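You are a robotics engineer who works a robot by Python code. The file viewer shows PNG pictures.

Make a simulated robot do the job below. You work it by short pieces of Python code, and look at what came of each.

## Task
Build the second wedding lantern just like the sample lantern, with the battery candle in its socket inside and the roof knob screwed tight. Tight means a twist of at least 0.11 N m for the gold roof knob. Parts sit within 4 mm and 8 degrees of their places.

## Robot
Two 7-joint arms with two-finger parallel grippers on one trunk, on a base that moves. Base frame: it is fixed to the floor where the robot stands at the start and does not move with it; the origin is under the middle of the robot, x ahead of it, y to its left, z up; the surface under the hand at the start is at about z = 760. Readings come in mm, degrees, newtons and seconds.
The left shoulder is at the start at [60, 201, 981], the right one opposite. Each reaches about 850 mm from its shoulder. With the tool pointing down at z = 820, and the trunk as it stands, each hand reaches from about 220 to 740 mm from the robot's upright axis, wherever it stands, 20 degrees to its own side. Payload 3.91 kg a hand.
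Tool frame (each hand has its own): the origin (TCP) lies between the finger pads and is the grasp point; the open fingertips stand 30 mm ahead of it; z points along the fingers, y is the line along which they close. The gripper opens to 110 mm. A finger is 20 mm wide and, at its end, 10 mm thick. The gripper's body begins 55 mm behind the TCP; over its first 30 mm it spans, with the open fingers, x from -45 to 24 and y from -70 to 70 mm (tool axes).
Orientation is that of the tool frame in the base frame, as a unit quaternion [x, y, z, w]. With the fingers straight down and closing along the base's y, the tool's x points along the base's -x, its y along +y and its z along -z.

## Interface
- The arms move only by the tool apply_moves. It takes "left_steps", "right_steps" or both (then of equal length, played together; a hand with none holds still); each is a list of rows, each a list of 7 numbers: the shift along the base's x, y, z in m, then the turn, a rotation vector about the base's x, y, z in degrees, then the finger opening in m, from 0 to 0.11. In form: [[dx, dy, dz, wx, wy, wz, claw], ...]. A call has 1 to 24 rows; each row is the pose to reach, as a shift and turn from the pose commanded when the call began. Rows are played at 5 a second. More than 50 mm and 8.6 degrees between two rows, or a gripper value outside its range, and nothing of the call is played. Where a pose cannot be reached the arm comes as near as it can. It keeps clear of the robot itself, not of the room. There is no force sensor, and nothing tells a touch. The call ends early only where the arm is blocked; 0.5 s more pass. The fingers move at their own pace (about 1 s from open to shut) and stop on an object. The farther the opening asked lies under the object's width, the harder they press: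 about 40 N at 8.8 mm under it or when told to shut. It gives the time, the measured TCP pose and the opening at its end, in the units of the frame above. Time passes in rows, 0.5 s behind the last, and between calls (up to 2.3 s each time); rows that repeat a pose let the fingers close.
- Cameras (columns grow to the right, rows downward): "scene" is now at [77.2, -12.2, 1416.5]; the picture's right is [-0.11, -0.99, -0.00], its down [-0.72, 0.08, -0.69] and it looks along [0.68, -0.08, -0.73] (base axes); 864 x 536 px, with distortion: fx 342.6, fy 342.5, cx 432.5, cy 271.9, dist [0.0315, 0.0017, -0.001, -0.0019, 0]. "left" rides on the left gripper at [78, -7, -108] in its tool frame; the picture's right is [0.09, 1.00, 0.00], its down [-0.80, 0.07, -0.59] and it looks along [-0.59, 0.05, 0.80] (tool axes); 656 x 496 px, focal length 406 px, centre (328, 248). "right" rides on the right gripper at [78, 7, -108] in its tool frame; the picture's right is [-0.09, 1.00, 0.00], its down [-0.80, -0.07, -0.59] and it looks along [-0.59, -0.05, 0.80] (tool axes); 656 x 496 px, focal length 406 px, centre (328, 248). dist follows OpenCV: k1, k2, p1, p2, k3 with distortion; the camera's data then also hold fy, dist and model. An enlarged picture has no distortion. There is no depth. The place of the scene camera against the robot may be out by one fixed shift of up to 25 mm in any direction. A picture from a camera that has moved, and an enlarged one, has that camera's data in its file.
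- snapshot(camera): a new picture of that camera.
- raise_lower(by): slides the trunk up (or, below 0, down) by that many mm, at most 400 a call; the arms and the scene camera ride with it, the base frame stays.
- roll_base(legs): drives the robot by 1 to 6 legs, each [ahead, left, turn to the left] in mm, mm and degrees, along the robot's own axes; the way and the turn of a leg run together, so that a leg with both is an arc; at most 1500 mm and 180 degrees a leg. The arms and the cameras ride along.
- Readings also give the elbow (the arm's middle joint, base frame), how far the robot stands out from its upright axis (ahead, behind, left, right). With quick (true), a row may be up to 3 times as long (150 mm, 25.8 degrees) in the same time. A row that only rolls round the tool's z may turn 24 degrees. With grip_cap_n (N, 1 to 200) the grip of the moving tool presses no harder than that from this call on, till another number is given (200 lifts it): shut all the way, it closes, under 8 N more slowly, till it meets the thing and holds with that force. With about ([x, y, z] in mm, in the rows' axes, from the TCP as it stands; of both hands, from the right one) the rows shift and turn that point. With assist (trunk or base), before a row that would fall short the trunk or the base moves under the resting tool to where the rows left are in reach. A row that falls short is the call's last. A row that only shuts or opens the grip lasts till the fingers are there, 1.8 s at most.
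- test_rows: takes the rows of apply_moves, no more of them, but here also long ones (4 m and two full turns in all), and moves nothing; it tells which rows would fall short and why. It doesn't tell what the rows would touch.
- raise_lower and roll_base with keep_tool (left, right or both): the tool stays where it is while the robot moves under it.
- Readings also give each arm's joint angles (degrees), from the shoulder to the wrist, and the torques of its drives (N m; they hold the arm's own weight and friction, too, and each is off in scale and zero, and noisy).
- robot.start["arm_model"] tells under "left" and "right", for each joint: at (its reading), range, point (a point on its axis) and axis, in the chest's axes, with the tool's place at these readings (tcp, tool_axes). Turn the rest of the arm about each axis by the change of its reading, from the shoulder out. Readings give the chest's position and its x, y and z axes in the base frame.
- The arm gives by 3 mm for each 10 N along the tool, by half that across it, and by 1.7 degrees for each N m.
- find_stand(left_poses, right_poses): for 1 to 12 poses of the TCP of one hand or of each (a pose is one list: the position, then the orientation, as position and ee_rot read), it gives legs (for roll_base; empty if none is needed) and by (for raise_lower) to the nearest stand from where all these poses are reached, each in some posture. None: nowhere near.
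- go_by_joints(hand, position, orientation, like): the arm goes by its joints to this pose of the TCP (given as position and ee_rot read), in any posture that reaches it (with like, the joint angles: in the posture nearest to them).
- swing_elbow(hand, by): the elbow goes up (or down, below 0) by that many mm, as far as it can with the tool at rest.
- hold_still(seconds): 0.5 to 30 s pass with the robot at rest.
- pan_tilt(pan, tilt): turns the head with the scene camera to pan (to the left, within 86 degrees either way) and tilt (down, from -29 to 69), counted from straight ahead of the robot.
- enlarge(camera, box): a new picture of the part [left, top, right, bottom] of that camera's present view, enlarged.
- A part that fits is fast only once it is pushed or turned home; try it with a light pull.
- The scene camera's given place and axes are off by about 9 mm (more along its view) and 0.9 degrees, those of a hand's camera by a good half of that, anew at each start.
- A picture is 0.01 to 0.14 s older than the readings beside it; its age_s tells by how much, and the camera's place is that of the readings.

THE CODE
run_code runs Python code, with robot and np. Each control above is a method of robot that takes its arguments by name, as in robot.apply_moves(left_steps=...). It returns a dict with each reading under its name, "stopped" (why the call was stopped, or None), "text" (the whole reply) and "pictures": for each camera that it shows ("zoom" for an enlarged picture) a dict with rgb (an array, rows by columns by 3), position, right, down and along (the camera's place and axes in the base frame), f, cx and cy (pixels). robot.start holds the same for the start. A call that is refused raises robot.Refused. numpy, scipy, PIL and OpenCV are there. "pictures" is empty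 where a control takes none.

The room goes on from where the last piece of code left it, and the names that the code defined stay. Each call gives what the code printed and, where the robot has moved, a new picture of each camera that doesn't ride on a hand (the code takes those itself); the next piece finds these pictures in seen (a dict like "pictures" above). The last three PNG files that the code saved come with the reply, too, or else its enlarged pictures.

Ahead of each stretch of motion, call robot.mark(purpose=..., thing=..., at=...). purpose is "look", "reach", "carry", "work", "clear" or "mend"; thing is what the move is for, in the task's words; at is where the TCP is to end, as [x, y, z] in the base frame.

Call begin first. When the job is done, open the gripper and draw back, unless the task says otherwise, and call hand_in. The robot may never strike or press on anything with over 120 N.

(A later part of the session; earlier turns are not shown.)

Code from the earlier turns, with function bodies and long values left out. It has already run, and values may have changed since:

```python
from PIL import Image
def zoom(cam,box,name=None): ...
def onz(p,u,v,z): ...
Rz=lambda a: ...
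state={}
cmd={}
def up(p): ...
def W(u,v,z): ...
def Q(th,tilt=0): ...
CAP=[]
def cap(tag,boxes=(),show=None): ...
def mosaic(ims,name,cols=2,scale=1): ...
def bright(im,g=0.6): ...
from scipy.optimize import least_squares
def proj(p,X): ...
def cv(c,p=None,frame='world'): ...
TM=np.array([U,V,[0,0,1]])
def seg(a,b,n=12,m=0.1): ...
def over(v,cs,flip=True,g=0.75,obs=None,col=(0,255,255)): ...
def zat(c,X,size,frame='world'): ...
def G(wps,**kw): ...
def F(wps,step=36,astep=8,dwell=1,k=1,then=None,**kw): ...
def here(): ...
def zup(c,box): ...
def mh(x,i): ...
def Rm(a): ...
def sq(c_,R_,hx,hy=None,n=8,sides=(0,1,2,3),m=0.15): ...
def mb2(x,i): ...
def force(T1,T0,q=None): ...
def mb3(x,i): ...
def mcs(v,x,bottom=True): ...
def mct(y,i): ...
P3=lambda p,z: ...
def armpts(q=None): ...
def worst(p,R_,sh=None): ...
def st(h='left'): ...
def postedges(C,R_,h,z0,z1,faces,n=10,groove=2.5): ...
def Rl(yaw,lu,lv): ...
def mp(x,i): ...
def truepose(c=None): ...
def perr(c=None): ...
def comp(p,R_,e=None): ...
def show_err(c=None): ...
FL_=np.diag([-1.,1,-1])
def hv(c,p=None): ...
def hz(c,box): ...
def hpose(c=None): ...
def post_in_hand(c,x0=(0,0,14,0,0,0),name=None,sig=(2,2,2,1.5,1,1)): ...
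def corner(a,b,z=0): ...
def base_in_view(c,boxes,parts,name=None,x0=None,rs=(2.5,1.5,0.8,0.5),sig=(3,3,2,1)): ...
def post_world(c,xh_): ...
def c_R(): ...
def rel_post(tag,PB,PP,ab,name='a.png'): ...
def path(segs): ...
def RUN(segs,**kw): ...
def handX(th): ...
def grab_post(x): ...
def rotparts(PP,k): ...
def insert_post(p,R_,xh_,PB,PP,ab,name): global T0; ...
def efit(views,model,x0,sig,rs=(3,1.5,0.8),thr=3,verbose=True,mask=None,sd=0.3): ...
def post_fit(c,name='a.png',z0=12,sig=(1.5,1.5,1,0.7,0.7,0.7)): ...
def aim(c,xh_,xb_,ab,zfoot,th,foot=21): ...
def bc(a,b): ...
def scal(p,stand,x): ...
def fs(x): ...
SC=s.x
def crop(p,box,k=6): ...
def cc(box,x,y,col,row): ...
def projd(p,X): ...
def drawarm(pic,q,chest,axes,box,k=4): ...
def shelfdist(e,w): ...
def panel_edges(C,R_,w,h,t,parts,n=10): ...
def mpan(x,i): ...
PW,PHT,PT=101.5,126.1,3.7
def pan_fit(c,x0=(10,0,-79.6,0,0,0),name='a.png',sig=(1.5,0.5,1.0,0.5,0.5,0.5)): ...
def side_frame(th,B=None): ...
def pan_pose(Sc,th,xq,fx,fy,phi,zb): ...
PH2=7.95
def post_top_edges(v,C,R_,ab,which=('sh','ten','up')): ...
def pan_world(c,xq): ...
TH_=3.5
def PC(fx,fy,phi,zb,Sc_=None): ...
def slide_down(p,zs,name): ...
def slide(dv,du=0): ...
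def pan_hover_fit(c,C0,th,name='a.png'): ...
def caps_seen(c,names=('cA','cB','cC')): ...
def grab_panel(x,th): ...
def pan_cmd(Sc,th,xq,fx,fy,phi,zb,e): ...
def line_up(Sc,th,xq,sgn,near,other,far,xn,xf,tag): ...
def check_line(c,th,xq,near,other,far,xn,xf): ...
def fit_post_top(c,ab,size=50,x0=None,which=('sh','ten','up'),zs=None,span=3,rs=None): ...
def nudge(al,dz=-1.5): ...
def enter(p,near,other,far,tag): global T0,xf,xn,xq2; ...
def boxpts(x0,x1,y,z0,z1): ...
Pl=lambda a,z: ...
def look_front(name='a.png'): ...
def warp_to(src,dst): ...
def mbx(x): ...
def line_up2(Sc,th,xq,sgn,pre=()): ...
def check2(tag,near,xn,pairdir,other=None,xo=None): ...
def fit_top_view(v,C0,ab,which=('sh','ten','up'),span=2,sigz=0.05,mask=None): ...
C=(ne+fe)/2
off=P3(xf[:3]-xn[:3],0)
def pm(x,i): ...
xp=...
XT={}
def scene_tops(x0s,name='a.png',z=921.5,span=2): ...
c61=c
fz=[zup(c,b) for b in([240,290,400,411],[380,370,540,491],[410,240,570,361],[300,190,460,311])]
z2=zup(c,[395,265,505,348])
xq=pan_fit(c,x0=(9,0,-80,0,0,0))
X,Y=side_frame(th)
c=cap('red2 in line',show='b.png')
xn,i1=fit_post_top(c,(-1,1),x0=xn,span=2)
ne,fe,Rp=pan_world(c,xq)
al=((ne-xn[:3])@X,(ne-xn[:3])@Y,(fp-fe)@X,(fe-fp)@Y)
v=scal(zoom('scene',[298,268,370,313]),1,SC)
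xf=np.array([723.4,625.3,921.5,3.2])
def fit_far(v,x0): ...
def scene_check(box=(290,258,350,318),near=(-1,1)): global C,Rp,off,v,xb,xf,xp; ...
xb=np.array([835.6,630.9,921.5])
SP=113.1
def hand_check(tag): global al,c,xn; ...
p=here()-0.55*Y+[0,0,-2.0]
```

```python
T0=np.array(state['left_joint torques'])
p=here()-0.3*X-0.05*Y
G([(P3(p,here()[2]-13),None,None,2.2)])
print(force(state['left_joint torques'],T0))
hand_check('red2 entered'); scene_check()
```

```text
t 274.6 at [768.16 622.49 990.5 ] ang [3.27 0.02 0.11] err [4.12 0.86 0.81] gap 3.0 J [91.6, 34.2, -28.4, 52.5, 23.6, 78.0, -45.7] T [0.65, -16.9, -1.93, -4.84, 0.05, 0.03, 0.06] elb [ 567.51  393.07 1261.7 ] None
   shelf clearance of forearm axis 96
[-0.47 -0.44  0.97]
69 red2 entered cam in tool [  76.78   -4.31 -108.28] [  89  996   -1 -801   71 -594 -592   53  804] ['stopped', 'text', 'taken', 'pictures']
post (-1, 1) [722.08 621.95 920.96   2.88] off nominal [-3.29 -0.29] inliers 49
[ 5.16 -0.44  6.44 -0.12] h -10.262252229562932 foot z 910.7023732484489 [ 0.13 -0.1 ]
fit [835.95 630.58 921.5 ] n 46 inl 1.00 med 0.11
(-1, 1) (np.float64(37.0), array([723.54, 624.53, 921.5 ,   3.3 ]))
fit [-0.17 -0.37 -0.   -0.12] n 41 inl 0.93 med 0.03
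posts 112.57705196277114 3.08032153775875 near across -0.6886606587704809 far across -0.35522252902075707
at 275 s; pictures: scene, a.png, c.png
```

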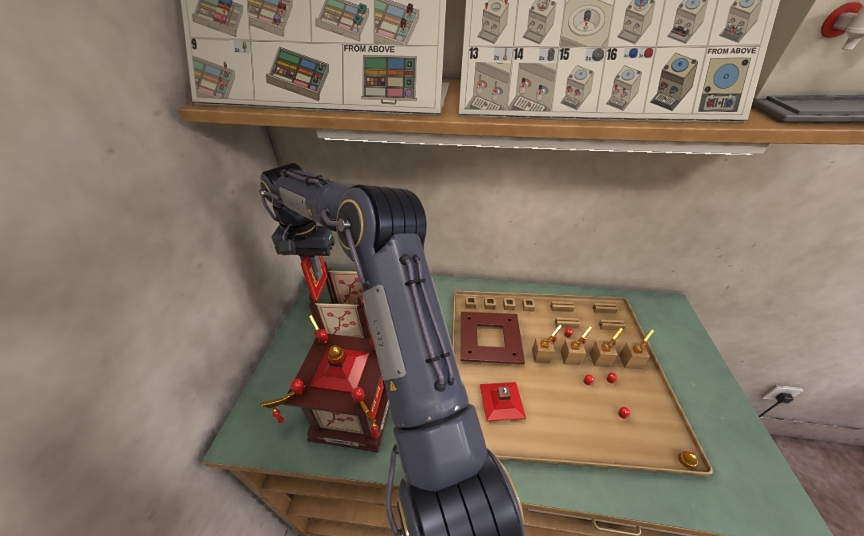

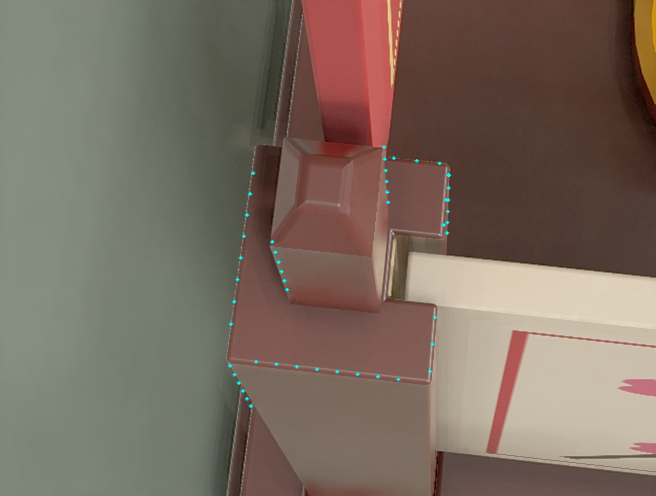

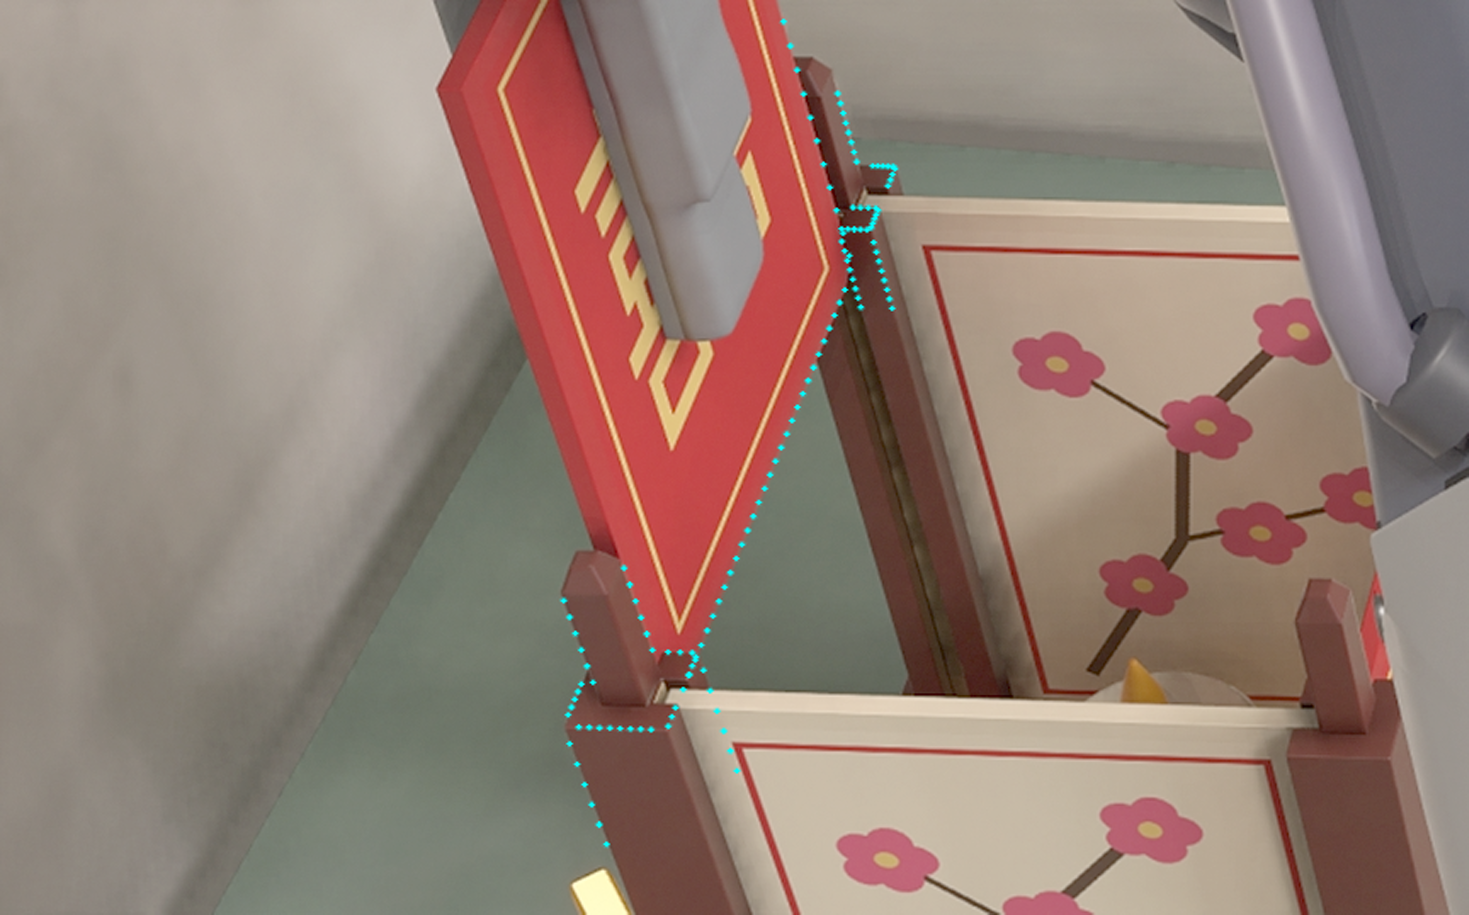

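```python
p0=here(); pe=P3(p0+2.2*X+0.5*Y,872.0)
robot.mark(purpose='carry',thing='second red panel down its grooves',at=list(W(*pe)))
G([(P3(p0,p0[2]-5),None,None,5),(P3(pe,894.3),None,None,9),(P3(pe,884.3),None,None,5)])
f=force(state['left_joint torques'],T0); print('push',f)
if f[2]>-6 and abs(f[0])<7 and abs(f[1])<7:
    G([(P3(pe,867.5),None,None,4.3),(None,None,None)]); print('push',force(state['left_joint torques'],T0))
c=cap('red2 seated',show='b.png'); print(truepose(c)[0])
v=scal(zoom('scene',[290,258,390,335]),1,SC); Image.fromarray(bright(v['rgb'],.55)).save('c.png')
```

```text
t 277.8 at [768.65 625.05 884.9 ] ang [ 3.27  0.11 -0.02] err [2.44 2.8  0.6 ] gap 3.0 J [91.8, 42.3, -26.1, 57.3, 25.8, 65.5, -47.3] T [1.3, -16.78, -1.92, -4.62, 0.09, 0.07, 0.04] elb [ 588.94  402.5  1221.8 ] None
   shelf clearance of forearm axis 162
push [-1.07 -0.04  0.93]
t 278.9 at [770.71 625.55 873.9 ] ang [3.27 0.04 0.23] err [4.5 3.3 6.4] gap 3.0 J [91.9, 43.7, -25.8, 56.7, 26.1, 64.5, -47.2] T [1.33, -10.37, -1.1, -1.77, -0.19, 0.0, 0.11] elb [ 593.12  406.86 1211.6 ] None
   shelf clearance of forearm axis 168
push [ -1.4    0.87 -10.49]
70 red2 seated cam in tool [  77.69   -5.87 -108.07] [  89  996    0 -801   71 -594 -592   53  804] ['stopped', 'text', 'taken', 'pictures']
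[770.57 626.12 873.8 ]
at 279 s; pictures: scene, b.png, c.png
```

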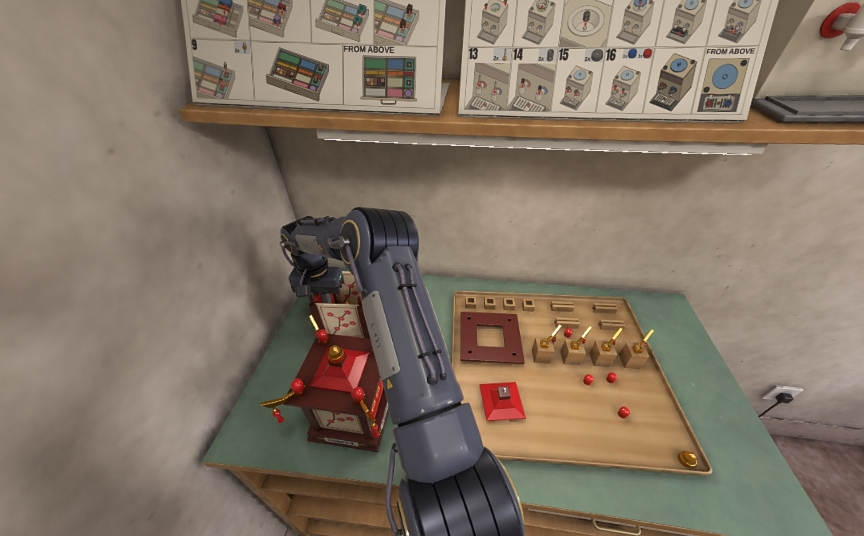

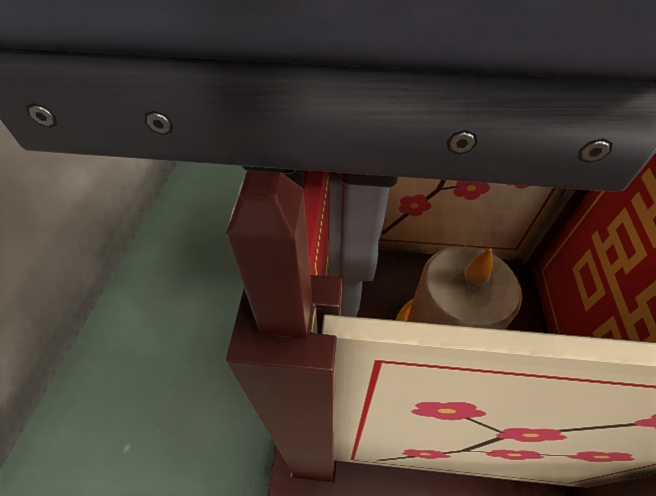

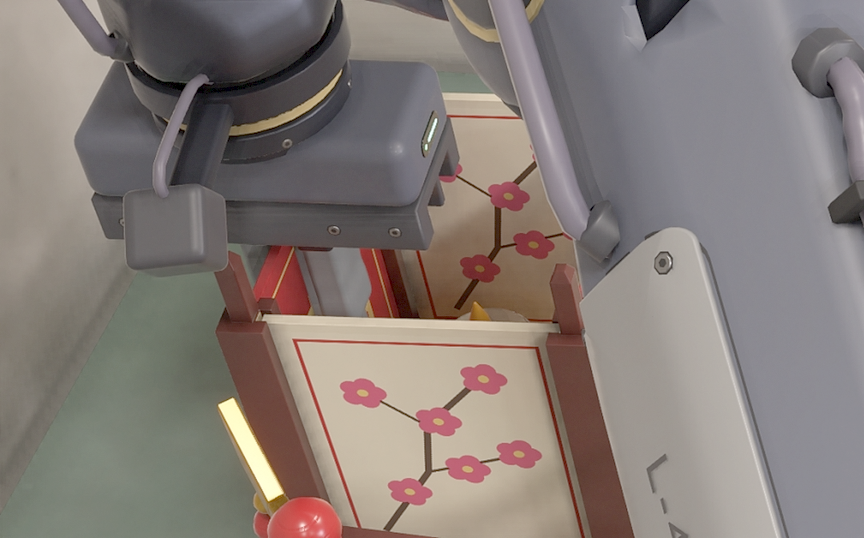

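```python
pr=P3(pe,872)
robot.mark(purpose='clear',thing='second red panel',at=list(W(pr[0],pr[1],990)))
G([(pr,None,None),(None,None,22),(None,None,None),(P3(pr,900),None,None,12),(P3(pr,990),None,None,24),(None,None,None)])
c=cap('after red2',show='b.png')
ims=[]
for ab,x0 in(((-1,1),(722,622.5,921)),((1,1),(835,629,921)),((1,-1),(841,519,921)),((-1,-1),(728,512,921))):
    XT[ab],im=fit_post_top(c,ab,x0=x0,span=2); ims.append(im)
mosaic(ims,'a.png',cols=2,scale=0.9)
```

```text
t 281.9 at [765.86 624.47 990.6 ] ang [3.27 0.04 0.23] err [-0.35  2.22  0.6 ] gap 21.8 J [92.1, 33.9, -27.5, 52.7, 22.9, 77.7, -45.6] T [0.83, -15.83, -1.81, -5.06, 0.04, 0.09, 0.1] elb [ 563.39  394.76 1258.9 ] None
   shelf clearance of forearm axis 96
71 after red2 cam in tool [  76.81   -5.99 -108.68] [  88  996   -2 -802   70 -593 -590   54  805] ['stopped', 'text', 'taken', 'pictures']
post (-1, 1) [722.15 622.83 921.27   3.  ] off nominal [-3.23  0.59] inliers 49
post (1, 1) [834.24 629.62 920.68   3.32] off nominal [-1.  2.] inliers 45
post (1, -1) [840.9  519.43 920.77   2.82] off nominal [0.28 1.68] inliers 40
post (-1, -1) [727.69 511.66 920.92   2.91] off nominal [-3.06 -0.72] inliers 23
at 282 s; pictures: scene, b.png, a.png
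```

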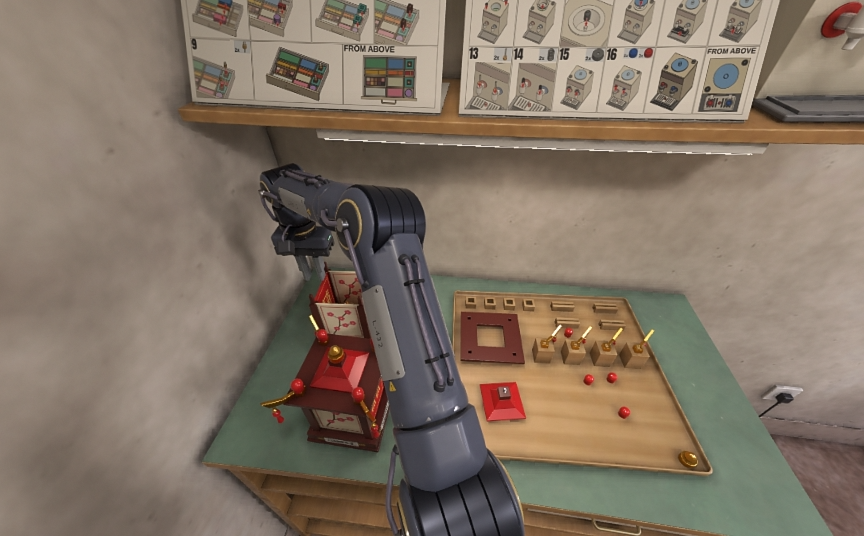

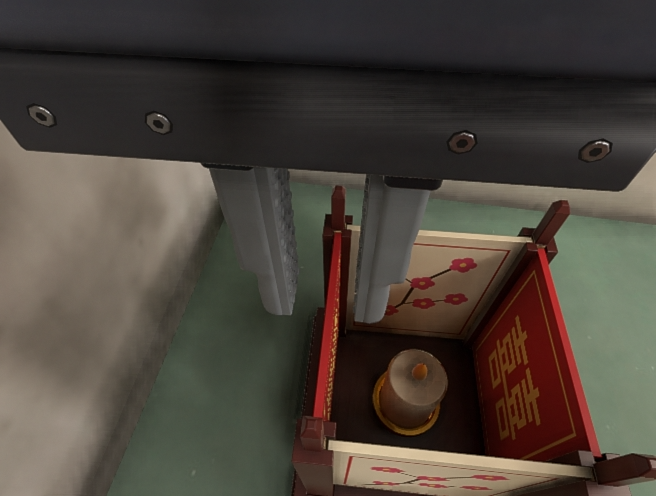

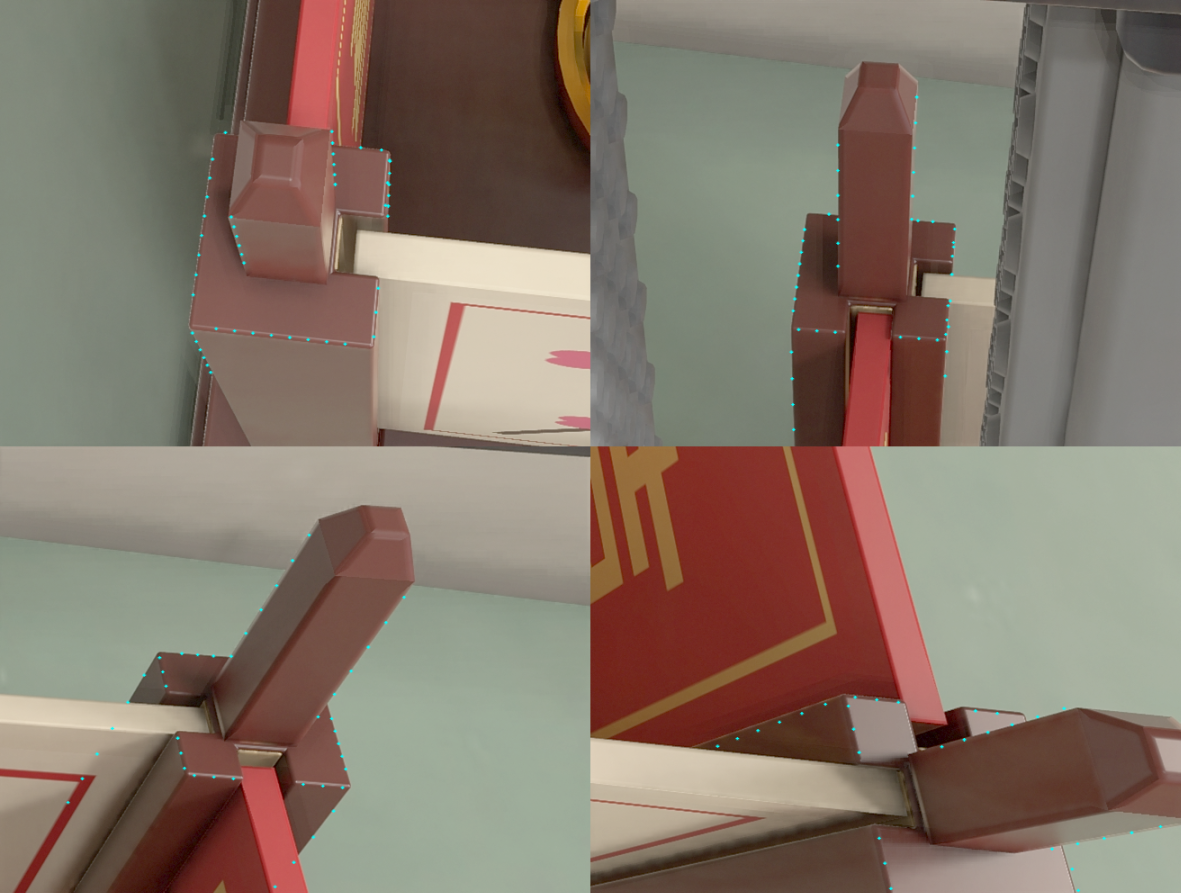

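```python
c71=c
def frame_edges(C,R_,h,ho,hh,holes=((1,1),(1,-1),(-1,1),(-1,-1))):
    out=sq(C,R_,h,n=30,m=0.03)+sq(C,R_,ho,n=14,m=0.05)
    for a,b in holes: out+=sq(C+R_@[55*a,55*b,0],R_,hh,n=4,m=0.2)
    return out
def mfr(x,i): return frame_edges(np.array(x[:3]),Rm(x[3]),x[4],x[5],x[6])
vs=fz[:3]+[fz[3]]
def mk(i,P_):
    q=proj(up(cv(c61)),P_); return ~(((q[:,0]>360)&(q[:,0]<440)&(q[:,1]<328)&(q[:,0]<415+(328-q[:,1])*0.25))|((q[:,0]<292)&(q[:,1]<318)))
xfr=efit(vs,mfr,[779.6,201.1,781,2.35,76.7,34.3,4.1],[2,2,2,1,1,1,.5],rs=(1.5,0.8,0.5),thr=1.2,mask=mk)
mosaic([over(v_,mfr(xfr,0),False,.6) for v_ in vs],'a.png',cols=2,scale=1)
# thickness from the lower edge of the opening's far wall and the outer left face
v_=z2
top=onz(v_,395,238,xfr[2]); print(top)
for t_ in(6,7,8,9,10): print(t_,proj(v_,top-[0,0,t_]),)
```

```text
fit [779.31 200.78 780.68   2.23  76.33  33.4    3.03] n 117 inl 0.93 med 0.04
[747.06 162.77 780.68]
6 [[382.92 260.09]]
7 [[380.95 263.7 ]]
8 [[378.98 267.3 ]]
9 [[377.02 270.88]]
10 [[375.08 274.44]]
at 282 s; pictures: a.png
```

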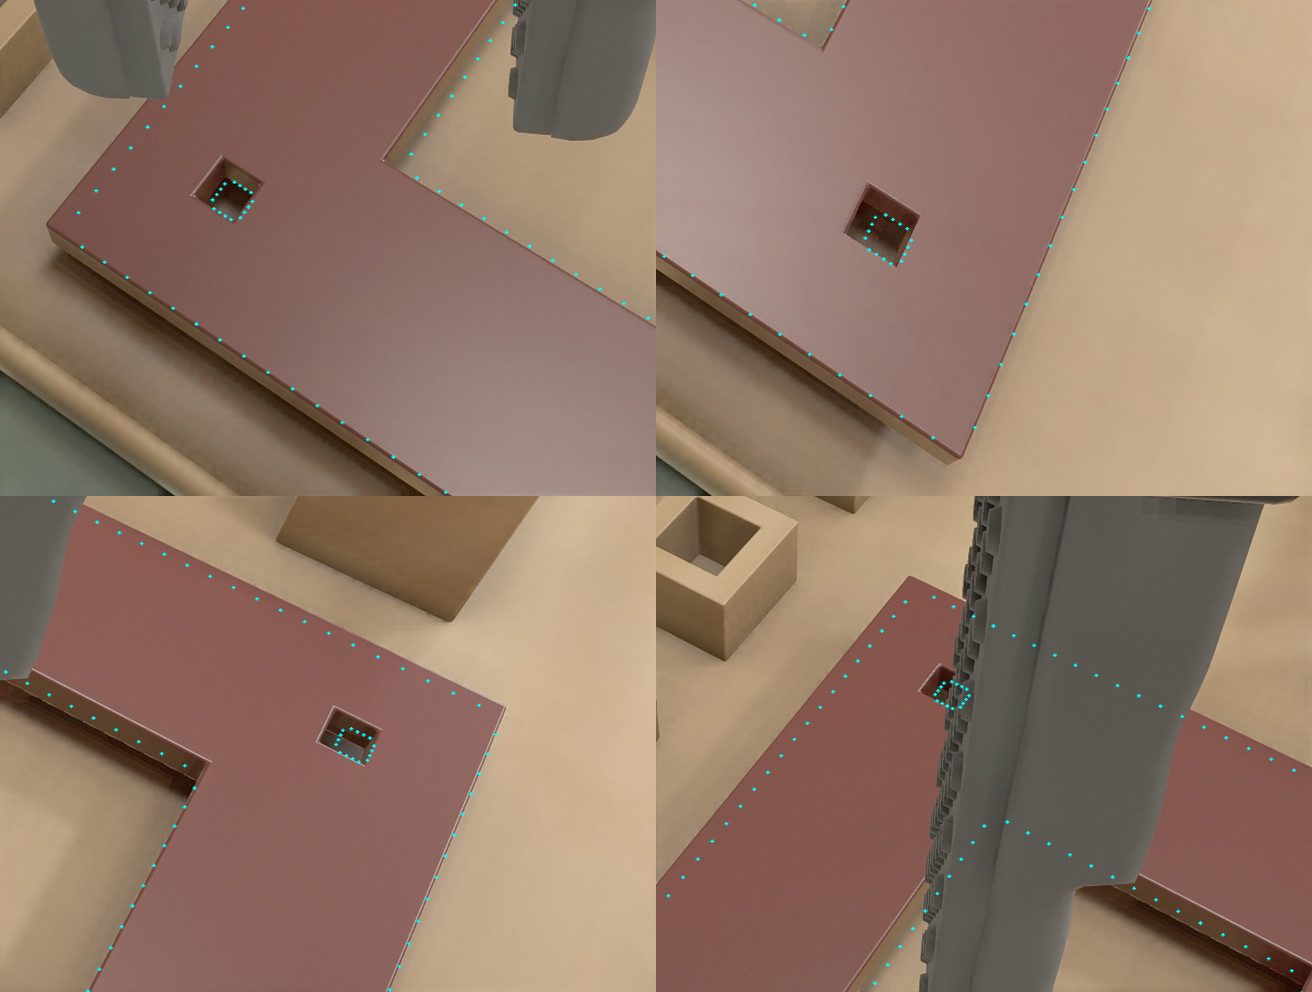

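```python
obs=[(0,(1,1,'h'),(227,189)),(0,(1,1,'o'),(47,224)),(0,(1,1,'i'),(382,159)),(1,(-1,1,'h'),(226.5,224)),(1,(-1,1,'o'),(305,458)),(1,(-1,1,'i'),(167,49)),(2,(-1,-1,'h'),(349,239.5)),(2,(-1,-1,'o'),(505,212)),(2,(-1,-1,'i'),(211,265)),(3,(1,-1,'o'),(253,80))]
def rf(x):
    r=[]
    for i,(a,b,k),q in obs:
        s={'h':55,'o':x[4],'i':x[5]}[k]; r+=list(proj(fz[i],np.array(x[:3])+Rm(x[3])@[a*s,b*s,0])[0]-q)
    return r
s=least_squares(rf,[779.6,201,781,2.3,77,34]); print(s.x,np.round(s.fun,1))
xfr=efit(vs,mfr,[*s.x,4.2],[2,2,2,1,1,1,.5],rs=(0.8,0.5),thr=1.2,mask=mk)
mosaic([over(v_,mfr(xfr,0),False,.6) for v_ in vs],'a.png',cols=2,scale=1)
```

```text
[780.96 199.67 780.97   2.21  77.69  35.33] [ 1.5  0.5  0.3 -0.1 -0.1  1.4 -0.7  1.4 -0.7 -1.  -0.6  1.   0.  -0.2  1.  -2.6 -1.1  0.7  0.9 -1.5]
fit [781.05 199.62 781.03   2.13  77.83  35.21   4.47] n 187 inl 0.90 med 0.10
at 282 s; pictures: a.png
```

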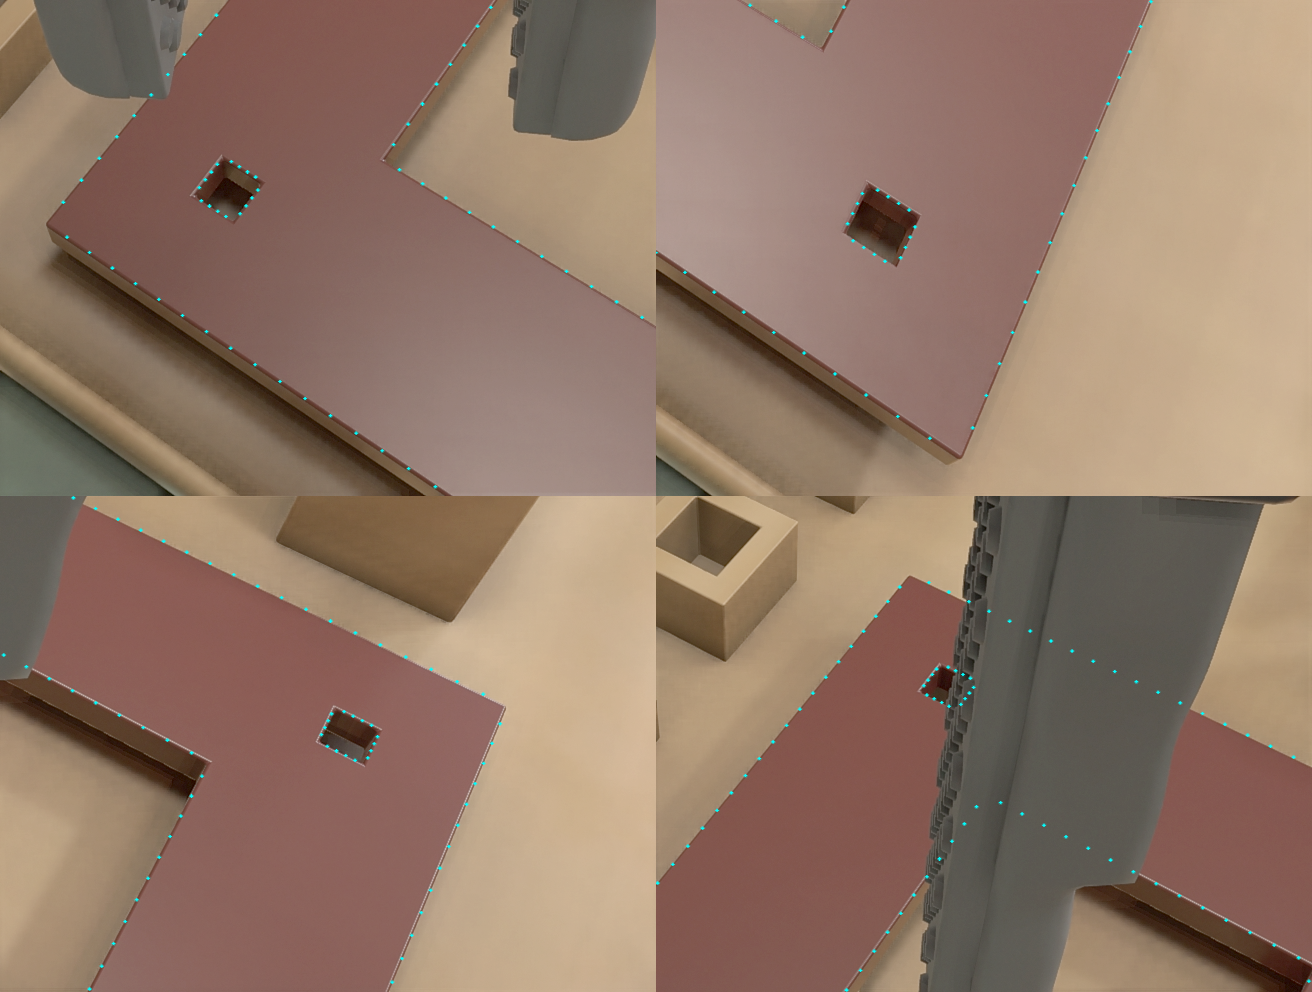

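```python
FH,FO,FHH,FT=77.9,35.1,4.3,8.0
pg=np.array(xfr[:3])+Rm(xfr[3])@[0,-56.5,0]
robot.mark(purpose='reach',thing='top frame',at=list(W(pg[0],pg[1],798)))
F([((776,570,990),None,26),((780,440,985),None,40),((781,220,900),Q(2.2),62),(P3(pg-[2,1.5,0],845),None,62)],step=38)
c=cap('frame hover',show='b.png'); print(perr()[0])
def frame_fit_world(c,x0,pts=((-1,-1),(-1,1),(1,1)),size=70):
    C0=np.array(x0[:3]); R0=Rm(x0[3])
    vs=[up(zat(c,C0+R0@[55*a,55*b,0],size)) for a,b in pts]
    m=lambda x,i: frame_edges(np.array(x[:3]),Rm(x[3]),FH,FO,FHH+.15)
    best=None
    for du in(-2,0,2):
        for dv in(-2,0,2):
            x=efit(vs,m,np.r_[C0+[du,dv,0],x0[3]],[3,3,1,1],rs=(1.5,0.8,0.5),thr=1.2,verbose=False); sc=efit.q[0]*efit.q[1]
            if best is None or sc>best[0]: best=(sc,x)
    print(best); mosaic([over(v_,m(best[1],0),False,.6) for v_ in vs],'a.png',cols=3,scale=.75); return best[1]
xfw=frame_fit_world(c,xfr[:4])
```

```text
t 286.2 at [784.84 145.36 844.4 ] ang [1.77 0.4  0.28] err [ 3.69  3.7  -0.6 ] gap 61.7 J [31.7, 38.7, -26.0, 84.3, 4.7, 44.6, 13.8] T [-5.38, -13.97, -0.28, -3.75, 0.04, 0.07, 0.06] elb [ 569.92  191.01 1275.9 ] None
   shelf clearance of forearm axis 155
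72 frame hover cam in tool [  79.09   -5.9  -107.58] [  89  996    4 -802   74 -593 -591   50  805] ['stopped', 'text', 'taken', 'pictures']
[ 2.84  4.14 -0.97]
(np.float64(84.0), array([781.16, 201.03, 781.68,   2.36]))
at 286 s; pictures: scene, b.png, a.png
```

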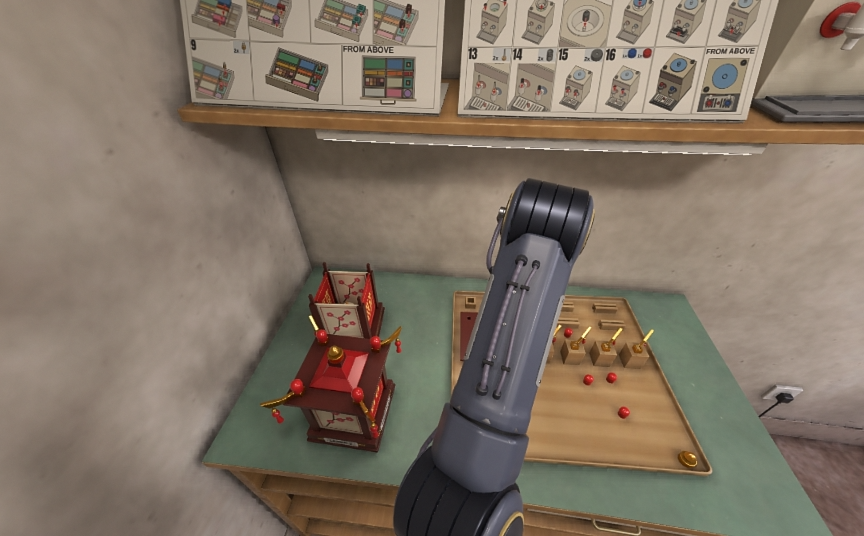

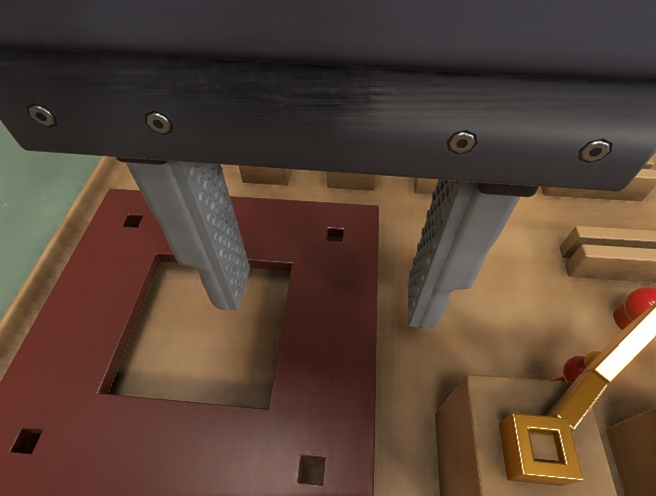

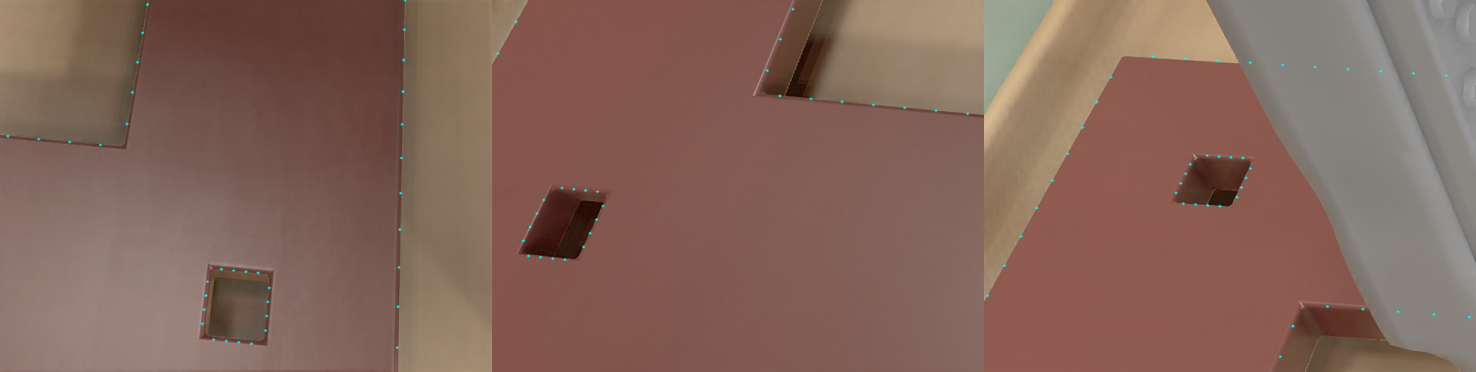

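```python
c72=c
e72=[zup(c,[470,385,616,495]),zup(c,[520,290,656,393])]
p=here()+[-0.5,-1.2,0]
G([(P3(p,815),Q(2.5),58,12),(P3(p,799.5),None,54,6),(None,None,None),(None,None,0)],grip_cap_n=40)
c=cap('frame gripped',show='b.png'); print(truepose(c)[0])
mosaic([bright(z['rgb'],.8) for z in e72],'c.png')
```

```text
t 288.8 at [781.89 143.86 800.1 ] ang [ 2.22  0.56 -0.1 ] err [1.24 3.4  0.6 ] gap 42.1 J [34.3, 43.9, -24.3, 83.8, 6.5, 39.7, 13.1] T [-6.3, -14.06, -0.71, -3.25, -0.12, 0.14, 0.17] elb [ 589.64  184.79 1244.3 ] None
   shelf clearance of forearm axis 169
73 frame gripped cam in tool [  76.72   -5.66 -108.54] [  88  996    1 -800   71 -595 -593   52  804] ['stopped', 'text', 'taken', 'pictures']
[782.29 144.52 800.25]
at 289 s; pictures: scene, b.png, c.png
```

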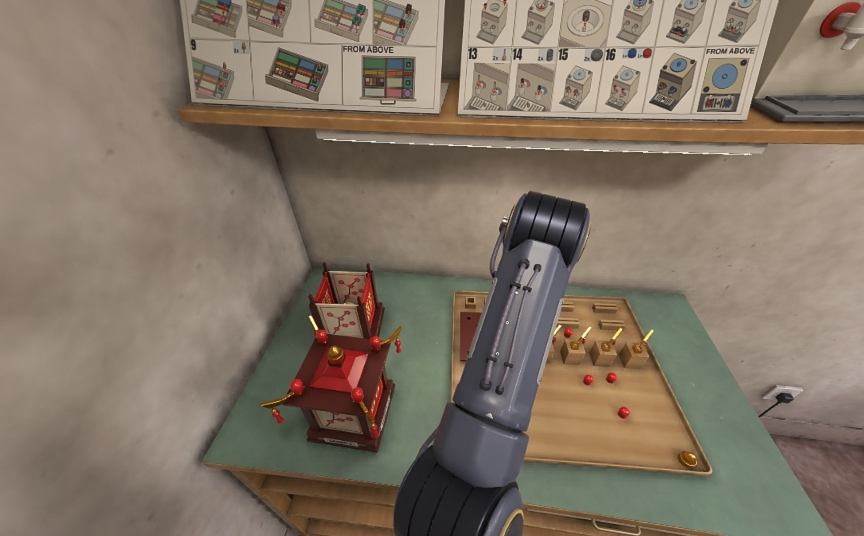

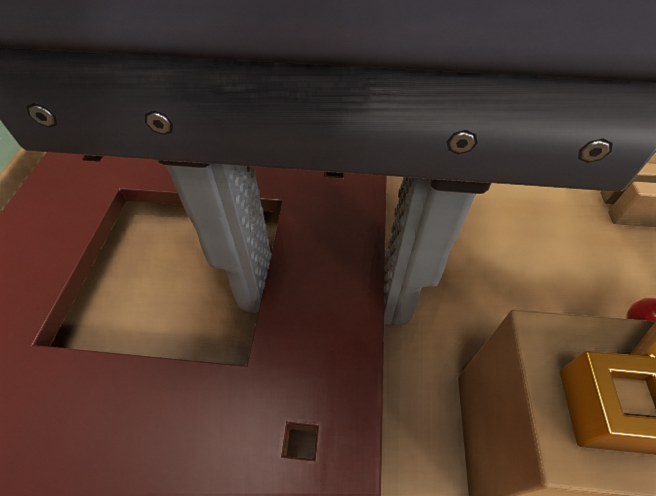

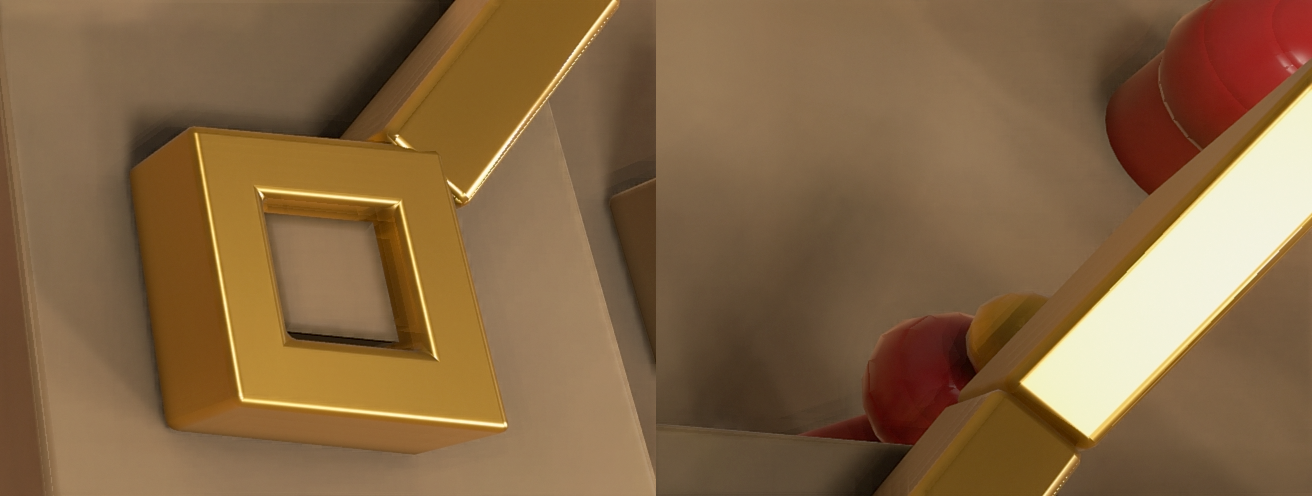

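```python
def frame_fit_hand(c,x0,name='a.png'):
    v=hv(c); x0=np.array(x0,float)
    vs=[hz(c,b) for b in([235,345,425,489],[10,255,190,391],[80,150,230,263],[250,160,400,273])]
    def m(x,i):
        C=np.array(x[:3]); R_=Rl(*x[3:6]); P_=lambda a,b:C+R_@[a,b,0]
        if i==0: return sq(P_(-55,-55),R_,FHH+.15,n=5,m=.2)+[seg(P_(-70,-FH),P_(-25,-FH),14),seg(P_(-FO,-FO),P_(-FO,-FO+8),5)]
        if i==1: return [seg(P_(-FO,FO),P_(-FO,0),14),seg(P_(-FO,FO),P_(0,FO),14)]
        if i==2: return [seg(P_(FO,FO),P_(FO,12),10),seg(P_(FO,FO),P_(5,FO),10)]
        return [seg(P_(25,-FH),P_(50,-FH),8),seg(P_(55-FHH,-55-FHH),P_(55-FHH,-55+FHH),5,.2)]
    x=efit(vs,m,x0,[2,2,1.5,1,1.5,1.5],rs=(1.5,0.8,0.5),thr=0.9)
    if name: mosaic([over(v_,m(x,i),False,.6) for i,v_ in enumerate(vs)],name,cols=2,scale=0.9)
    return x
t,Rh=hpose(c); x0=np.r_[Rh.T@(xfw[:3]-t),0,0,0]; print(x0)
xh0=frame_fit_hand(c,x0,None)
ST=scene_tops({(1,1):(836,631),(1,-1):(842,521),(-1,1):(723.5,624.5),(-1,-1):(729,514)},name='c.png',span=1)
p=here()
robot.mark(purpose='carry',thing='top frame',at=list(W(783,514,950)))
RUN([([(P3(p,812),None,None)],6,8,0,0),([(P3(p+[0,10,0],880),None,None),((783,250,965),None,None),((783,350,990),Q(3.6),None)],30,8,1,1)])
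c=cap('frame carried',show='b.png'); xh=frame_fit_hand(c,xh0)
```

```text
[  1.25  56.55 -18.43   0.     0.     0.  ]
fit [  0.81  56.6  -17.61   0.22  -0.29   0.61] n 95 inl 0.91 med 0.07
(1, 1) (np.float64(38.0), array([835.88, 630.89, 921.5 ,   3.24]))
(1, -1) (np.float64(43.0), array([842.52, 520.75, 921.5 ,   3.2 ]))
(-1, 1) (np.float64(39.0), array([724.13, 624.56, 921.5 ,   3.23]))
(-1, -1) (np.float64(44.0), array([729.63, 513.66, 921.5 ,   3.23]))
18 rows
t 292.7 at [785.44 351.74 989.9 ] ang [3.38 0.02 0.11] err [ 2.44  1.74 -0.1 ] gap 42.1 J [48.4, 17.9, -31.6, 82.4, 5.5, 62.6, -10.3] T [-3.11, -11.72, -0.5, -5.01, -0.16, 0.03, 0.14] elb [ 516.54  284.9  1338.5 ] None
   shelf clearance of forearm axis 74
74 frame carried cam in tool [  77.86   -6.62 -108.29] [  86  996    1 -801   69 -594 -592   50  805] ['stopped', 'text', 'taken', 'pictures']
fit [  1.11  56.7  -17.98   0.25  -1.16  -0.06] n 94 inl 0.96 med 0.09
at 293 s; pictures: scene, c.png, b.png, a.png
```

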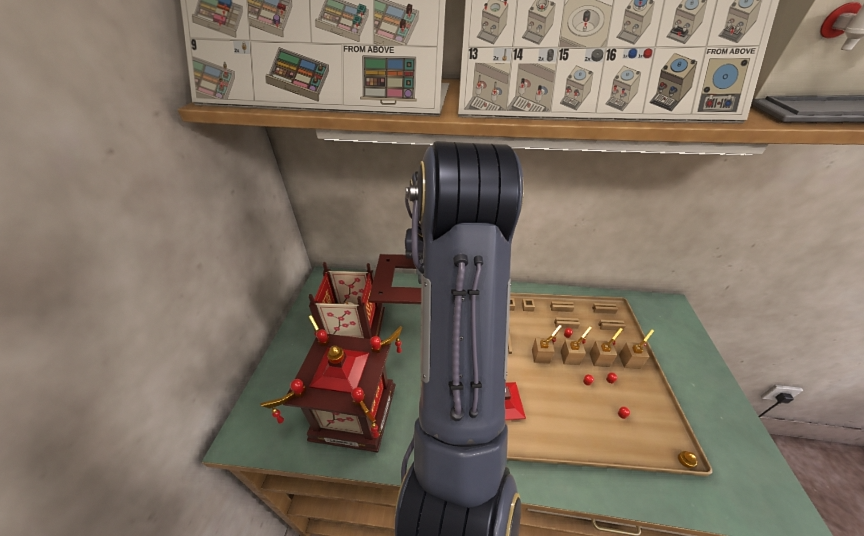

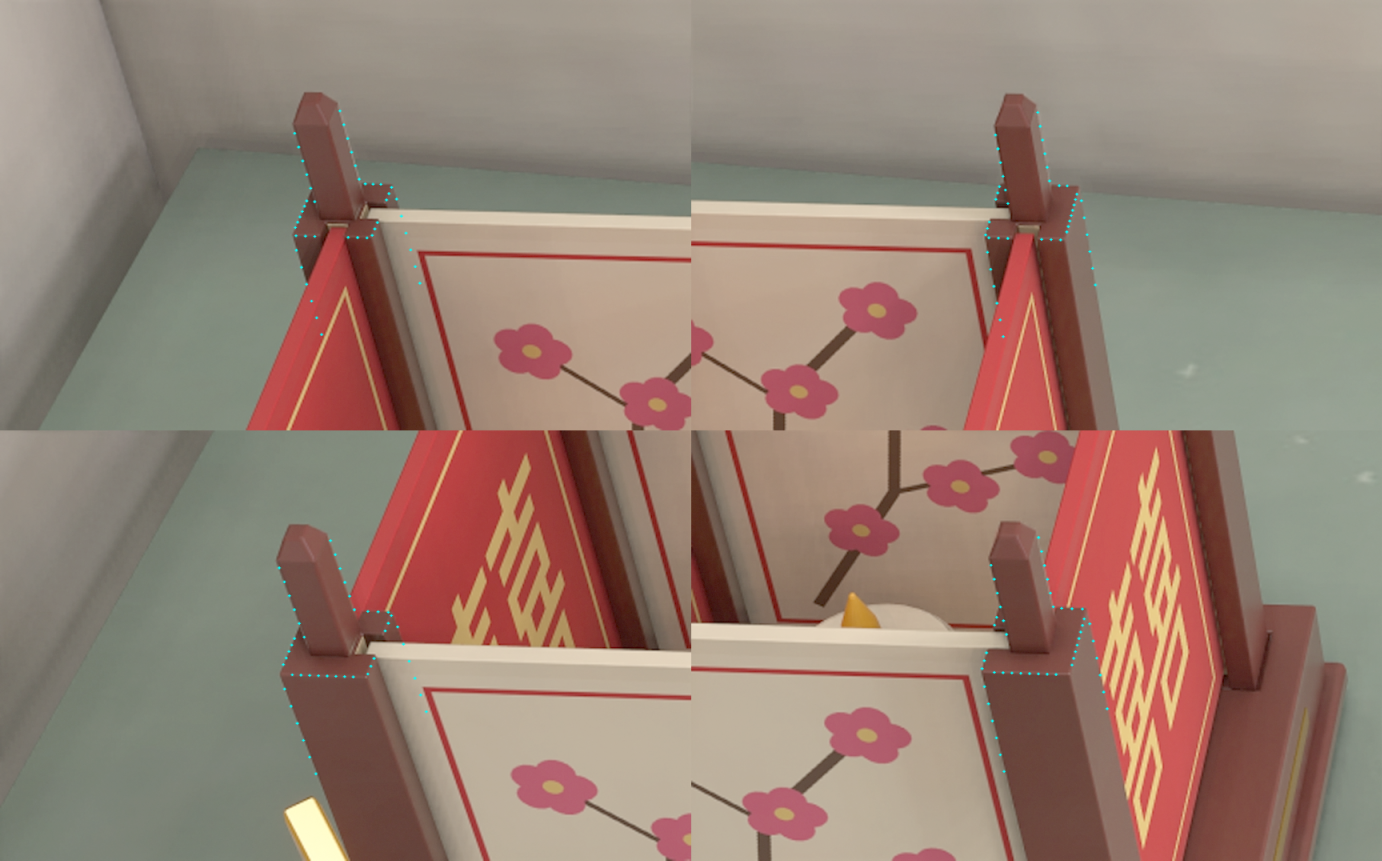

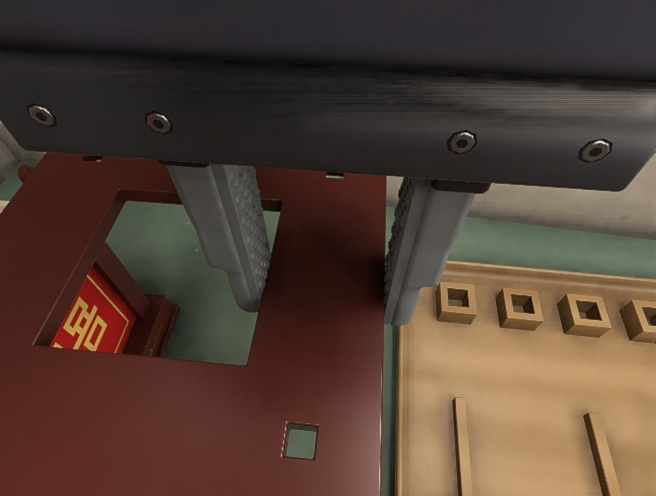

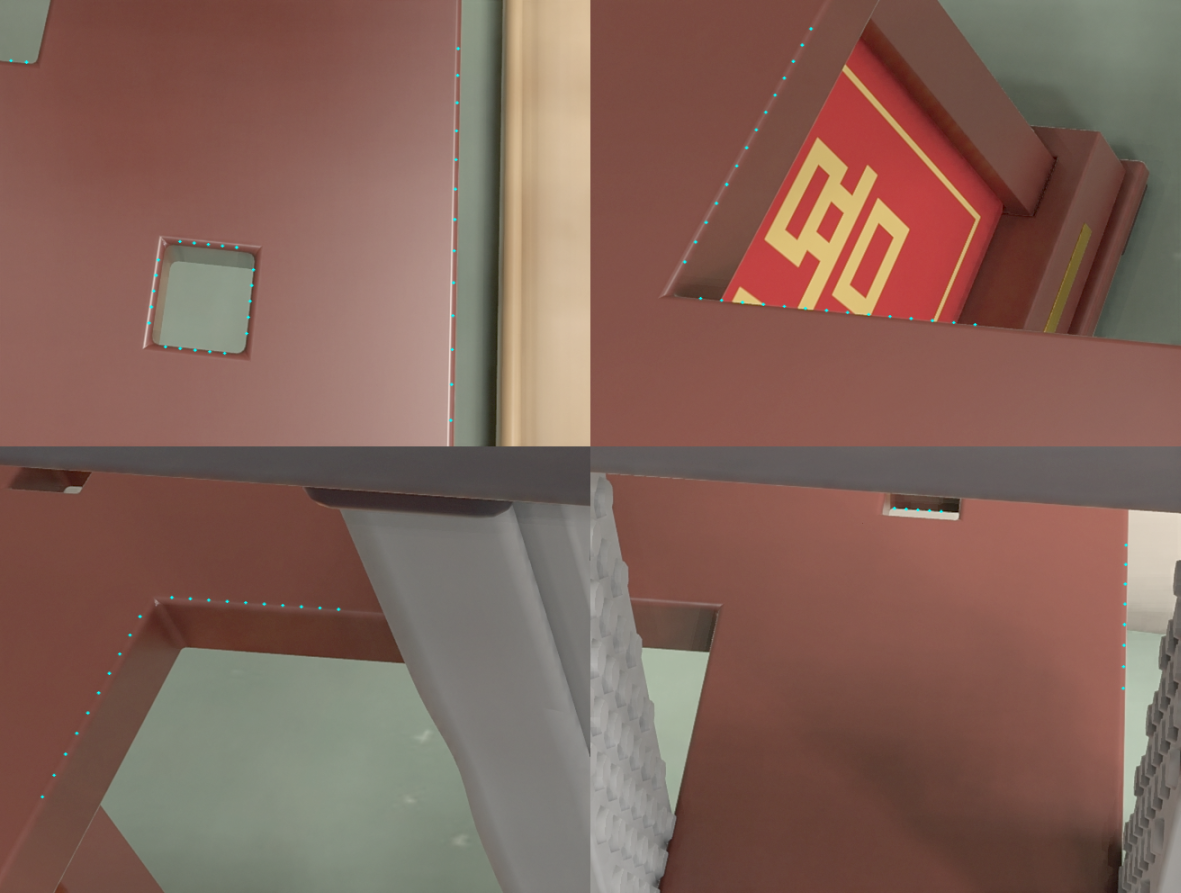

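```python
xh=np.array([0.95,56.62,-18.1,0.22,-0.5,0.2])
e=perr()[0]
def frame_cmd(Cw,yaw,tilt,e):
    R_=Q(yaw-xh[3],tilt); Rh=TM@R_.as_matrix()@FL_
    return np.array(Cw)-Rh@xh[:3]-e,R_
p1,R1=frame_cmd((780.3,571,965.5),3.5,1.2,np.array([2.4,1.7,0])); print(p1,worst(P3(p1,990),R1))
RUN([([(P3(p1-[0,12,0],991),R1,None)],26,8,1,0),([(P3(p1,990),None,None),(p1,None,None)],5,8,0,1)])
c=cap('frame over',show='b.png'); print(perr())
z_=hz(c,[245,385,355,468]); Image.fromarray(bright(z_['rgb'],.55)).save('a.png')
v=scal(zoom('scene',[295,245,405,330]),1,SC); Image.fromarray(bright(v['rgb'],.55)).save('c.png')
```

```text
[779.81 512.7  983.58] (531, 80)
14 rows
t 295.6 at [784.5  517.01 985.1 ] ang [ 3.16 -1.02  0.17] err [4.69 4.32 1.52] gap 42.1 J [73.1, 25.4, -32.0, 69.6, 18.4, 68.0, -35.7] T [-0.35, -14.63, -1.66, -5.31, 0.05, -0.02, 0.04] elb [ 552.41  333.61 1302.9 ] None
   shelf clearance of forearm axis 83
75 frame over cam in tool [  77.99   -8.07 -109.13] [  88  996    2 -802   72 -593 -591   51  805] ['stopped', 'text', 'taken', 'pictures']
(array([4.45, 3.7 , 1.92]), Rotation.from_matrix(array([[ 1.,  0.,  0.],
                            [-0.,  1., -0.],
                            [-0.,  0.,  1.]])))
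at 296 s; pictures: scene, b.png, a.png, c.png
```

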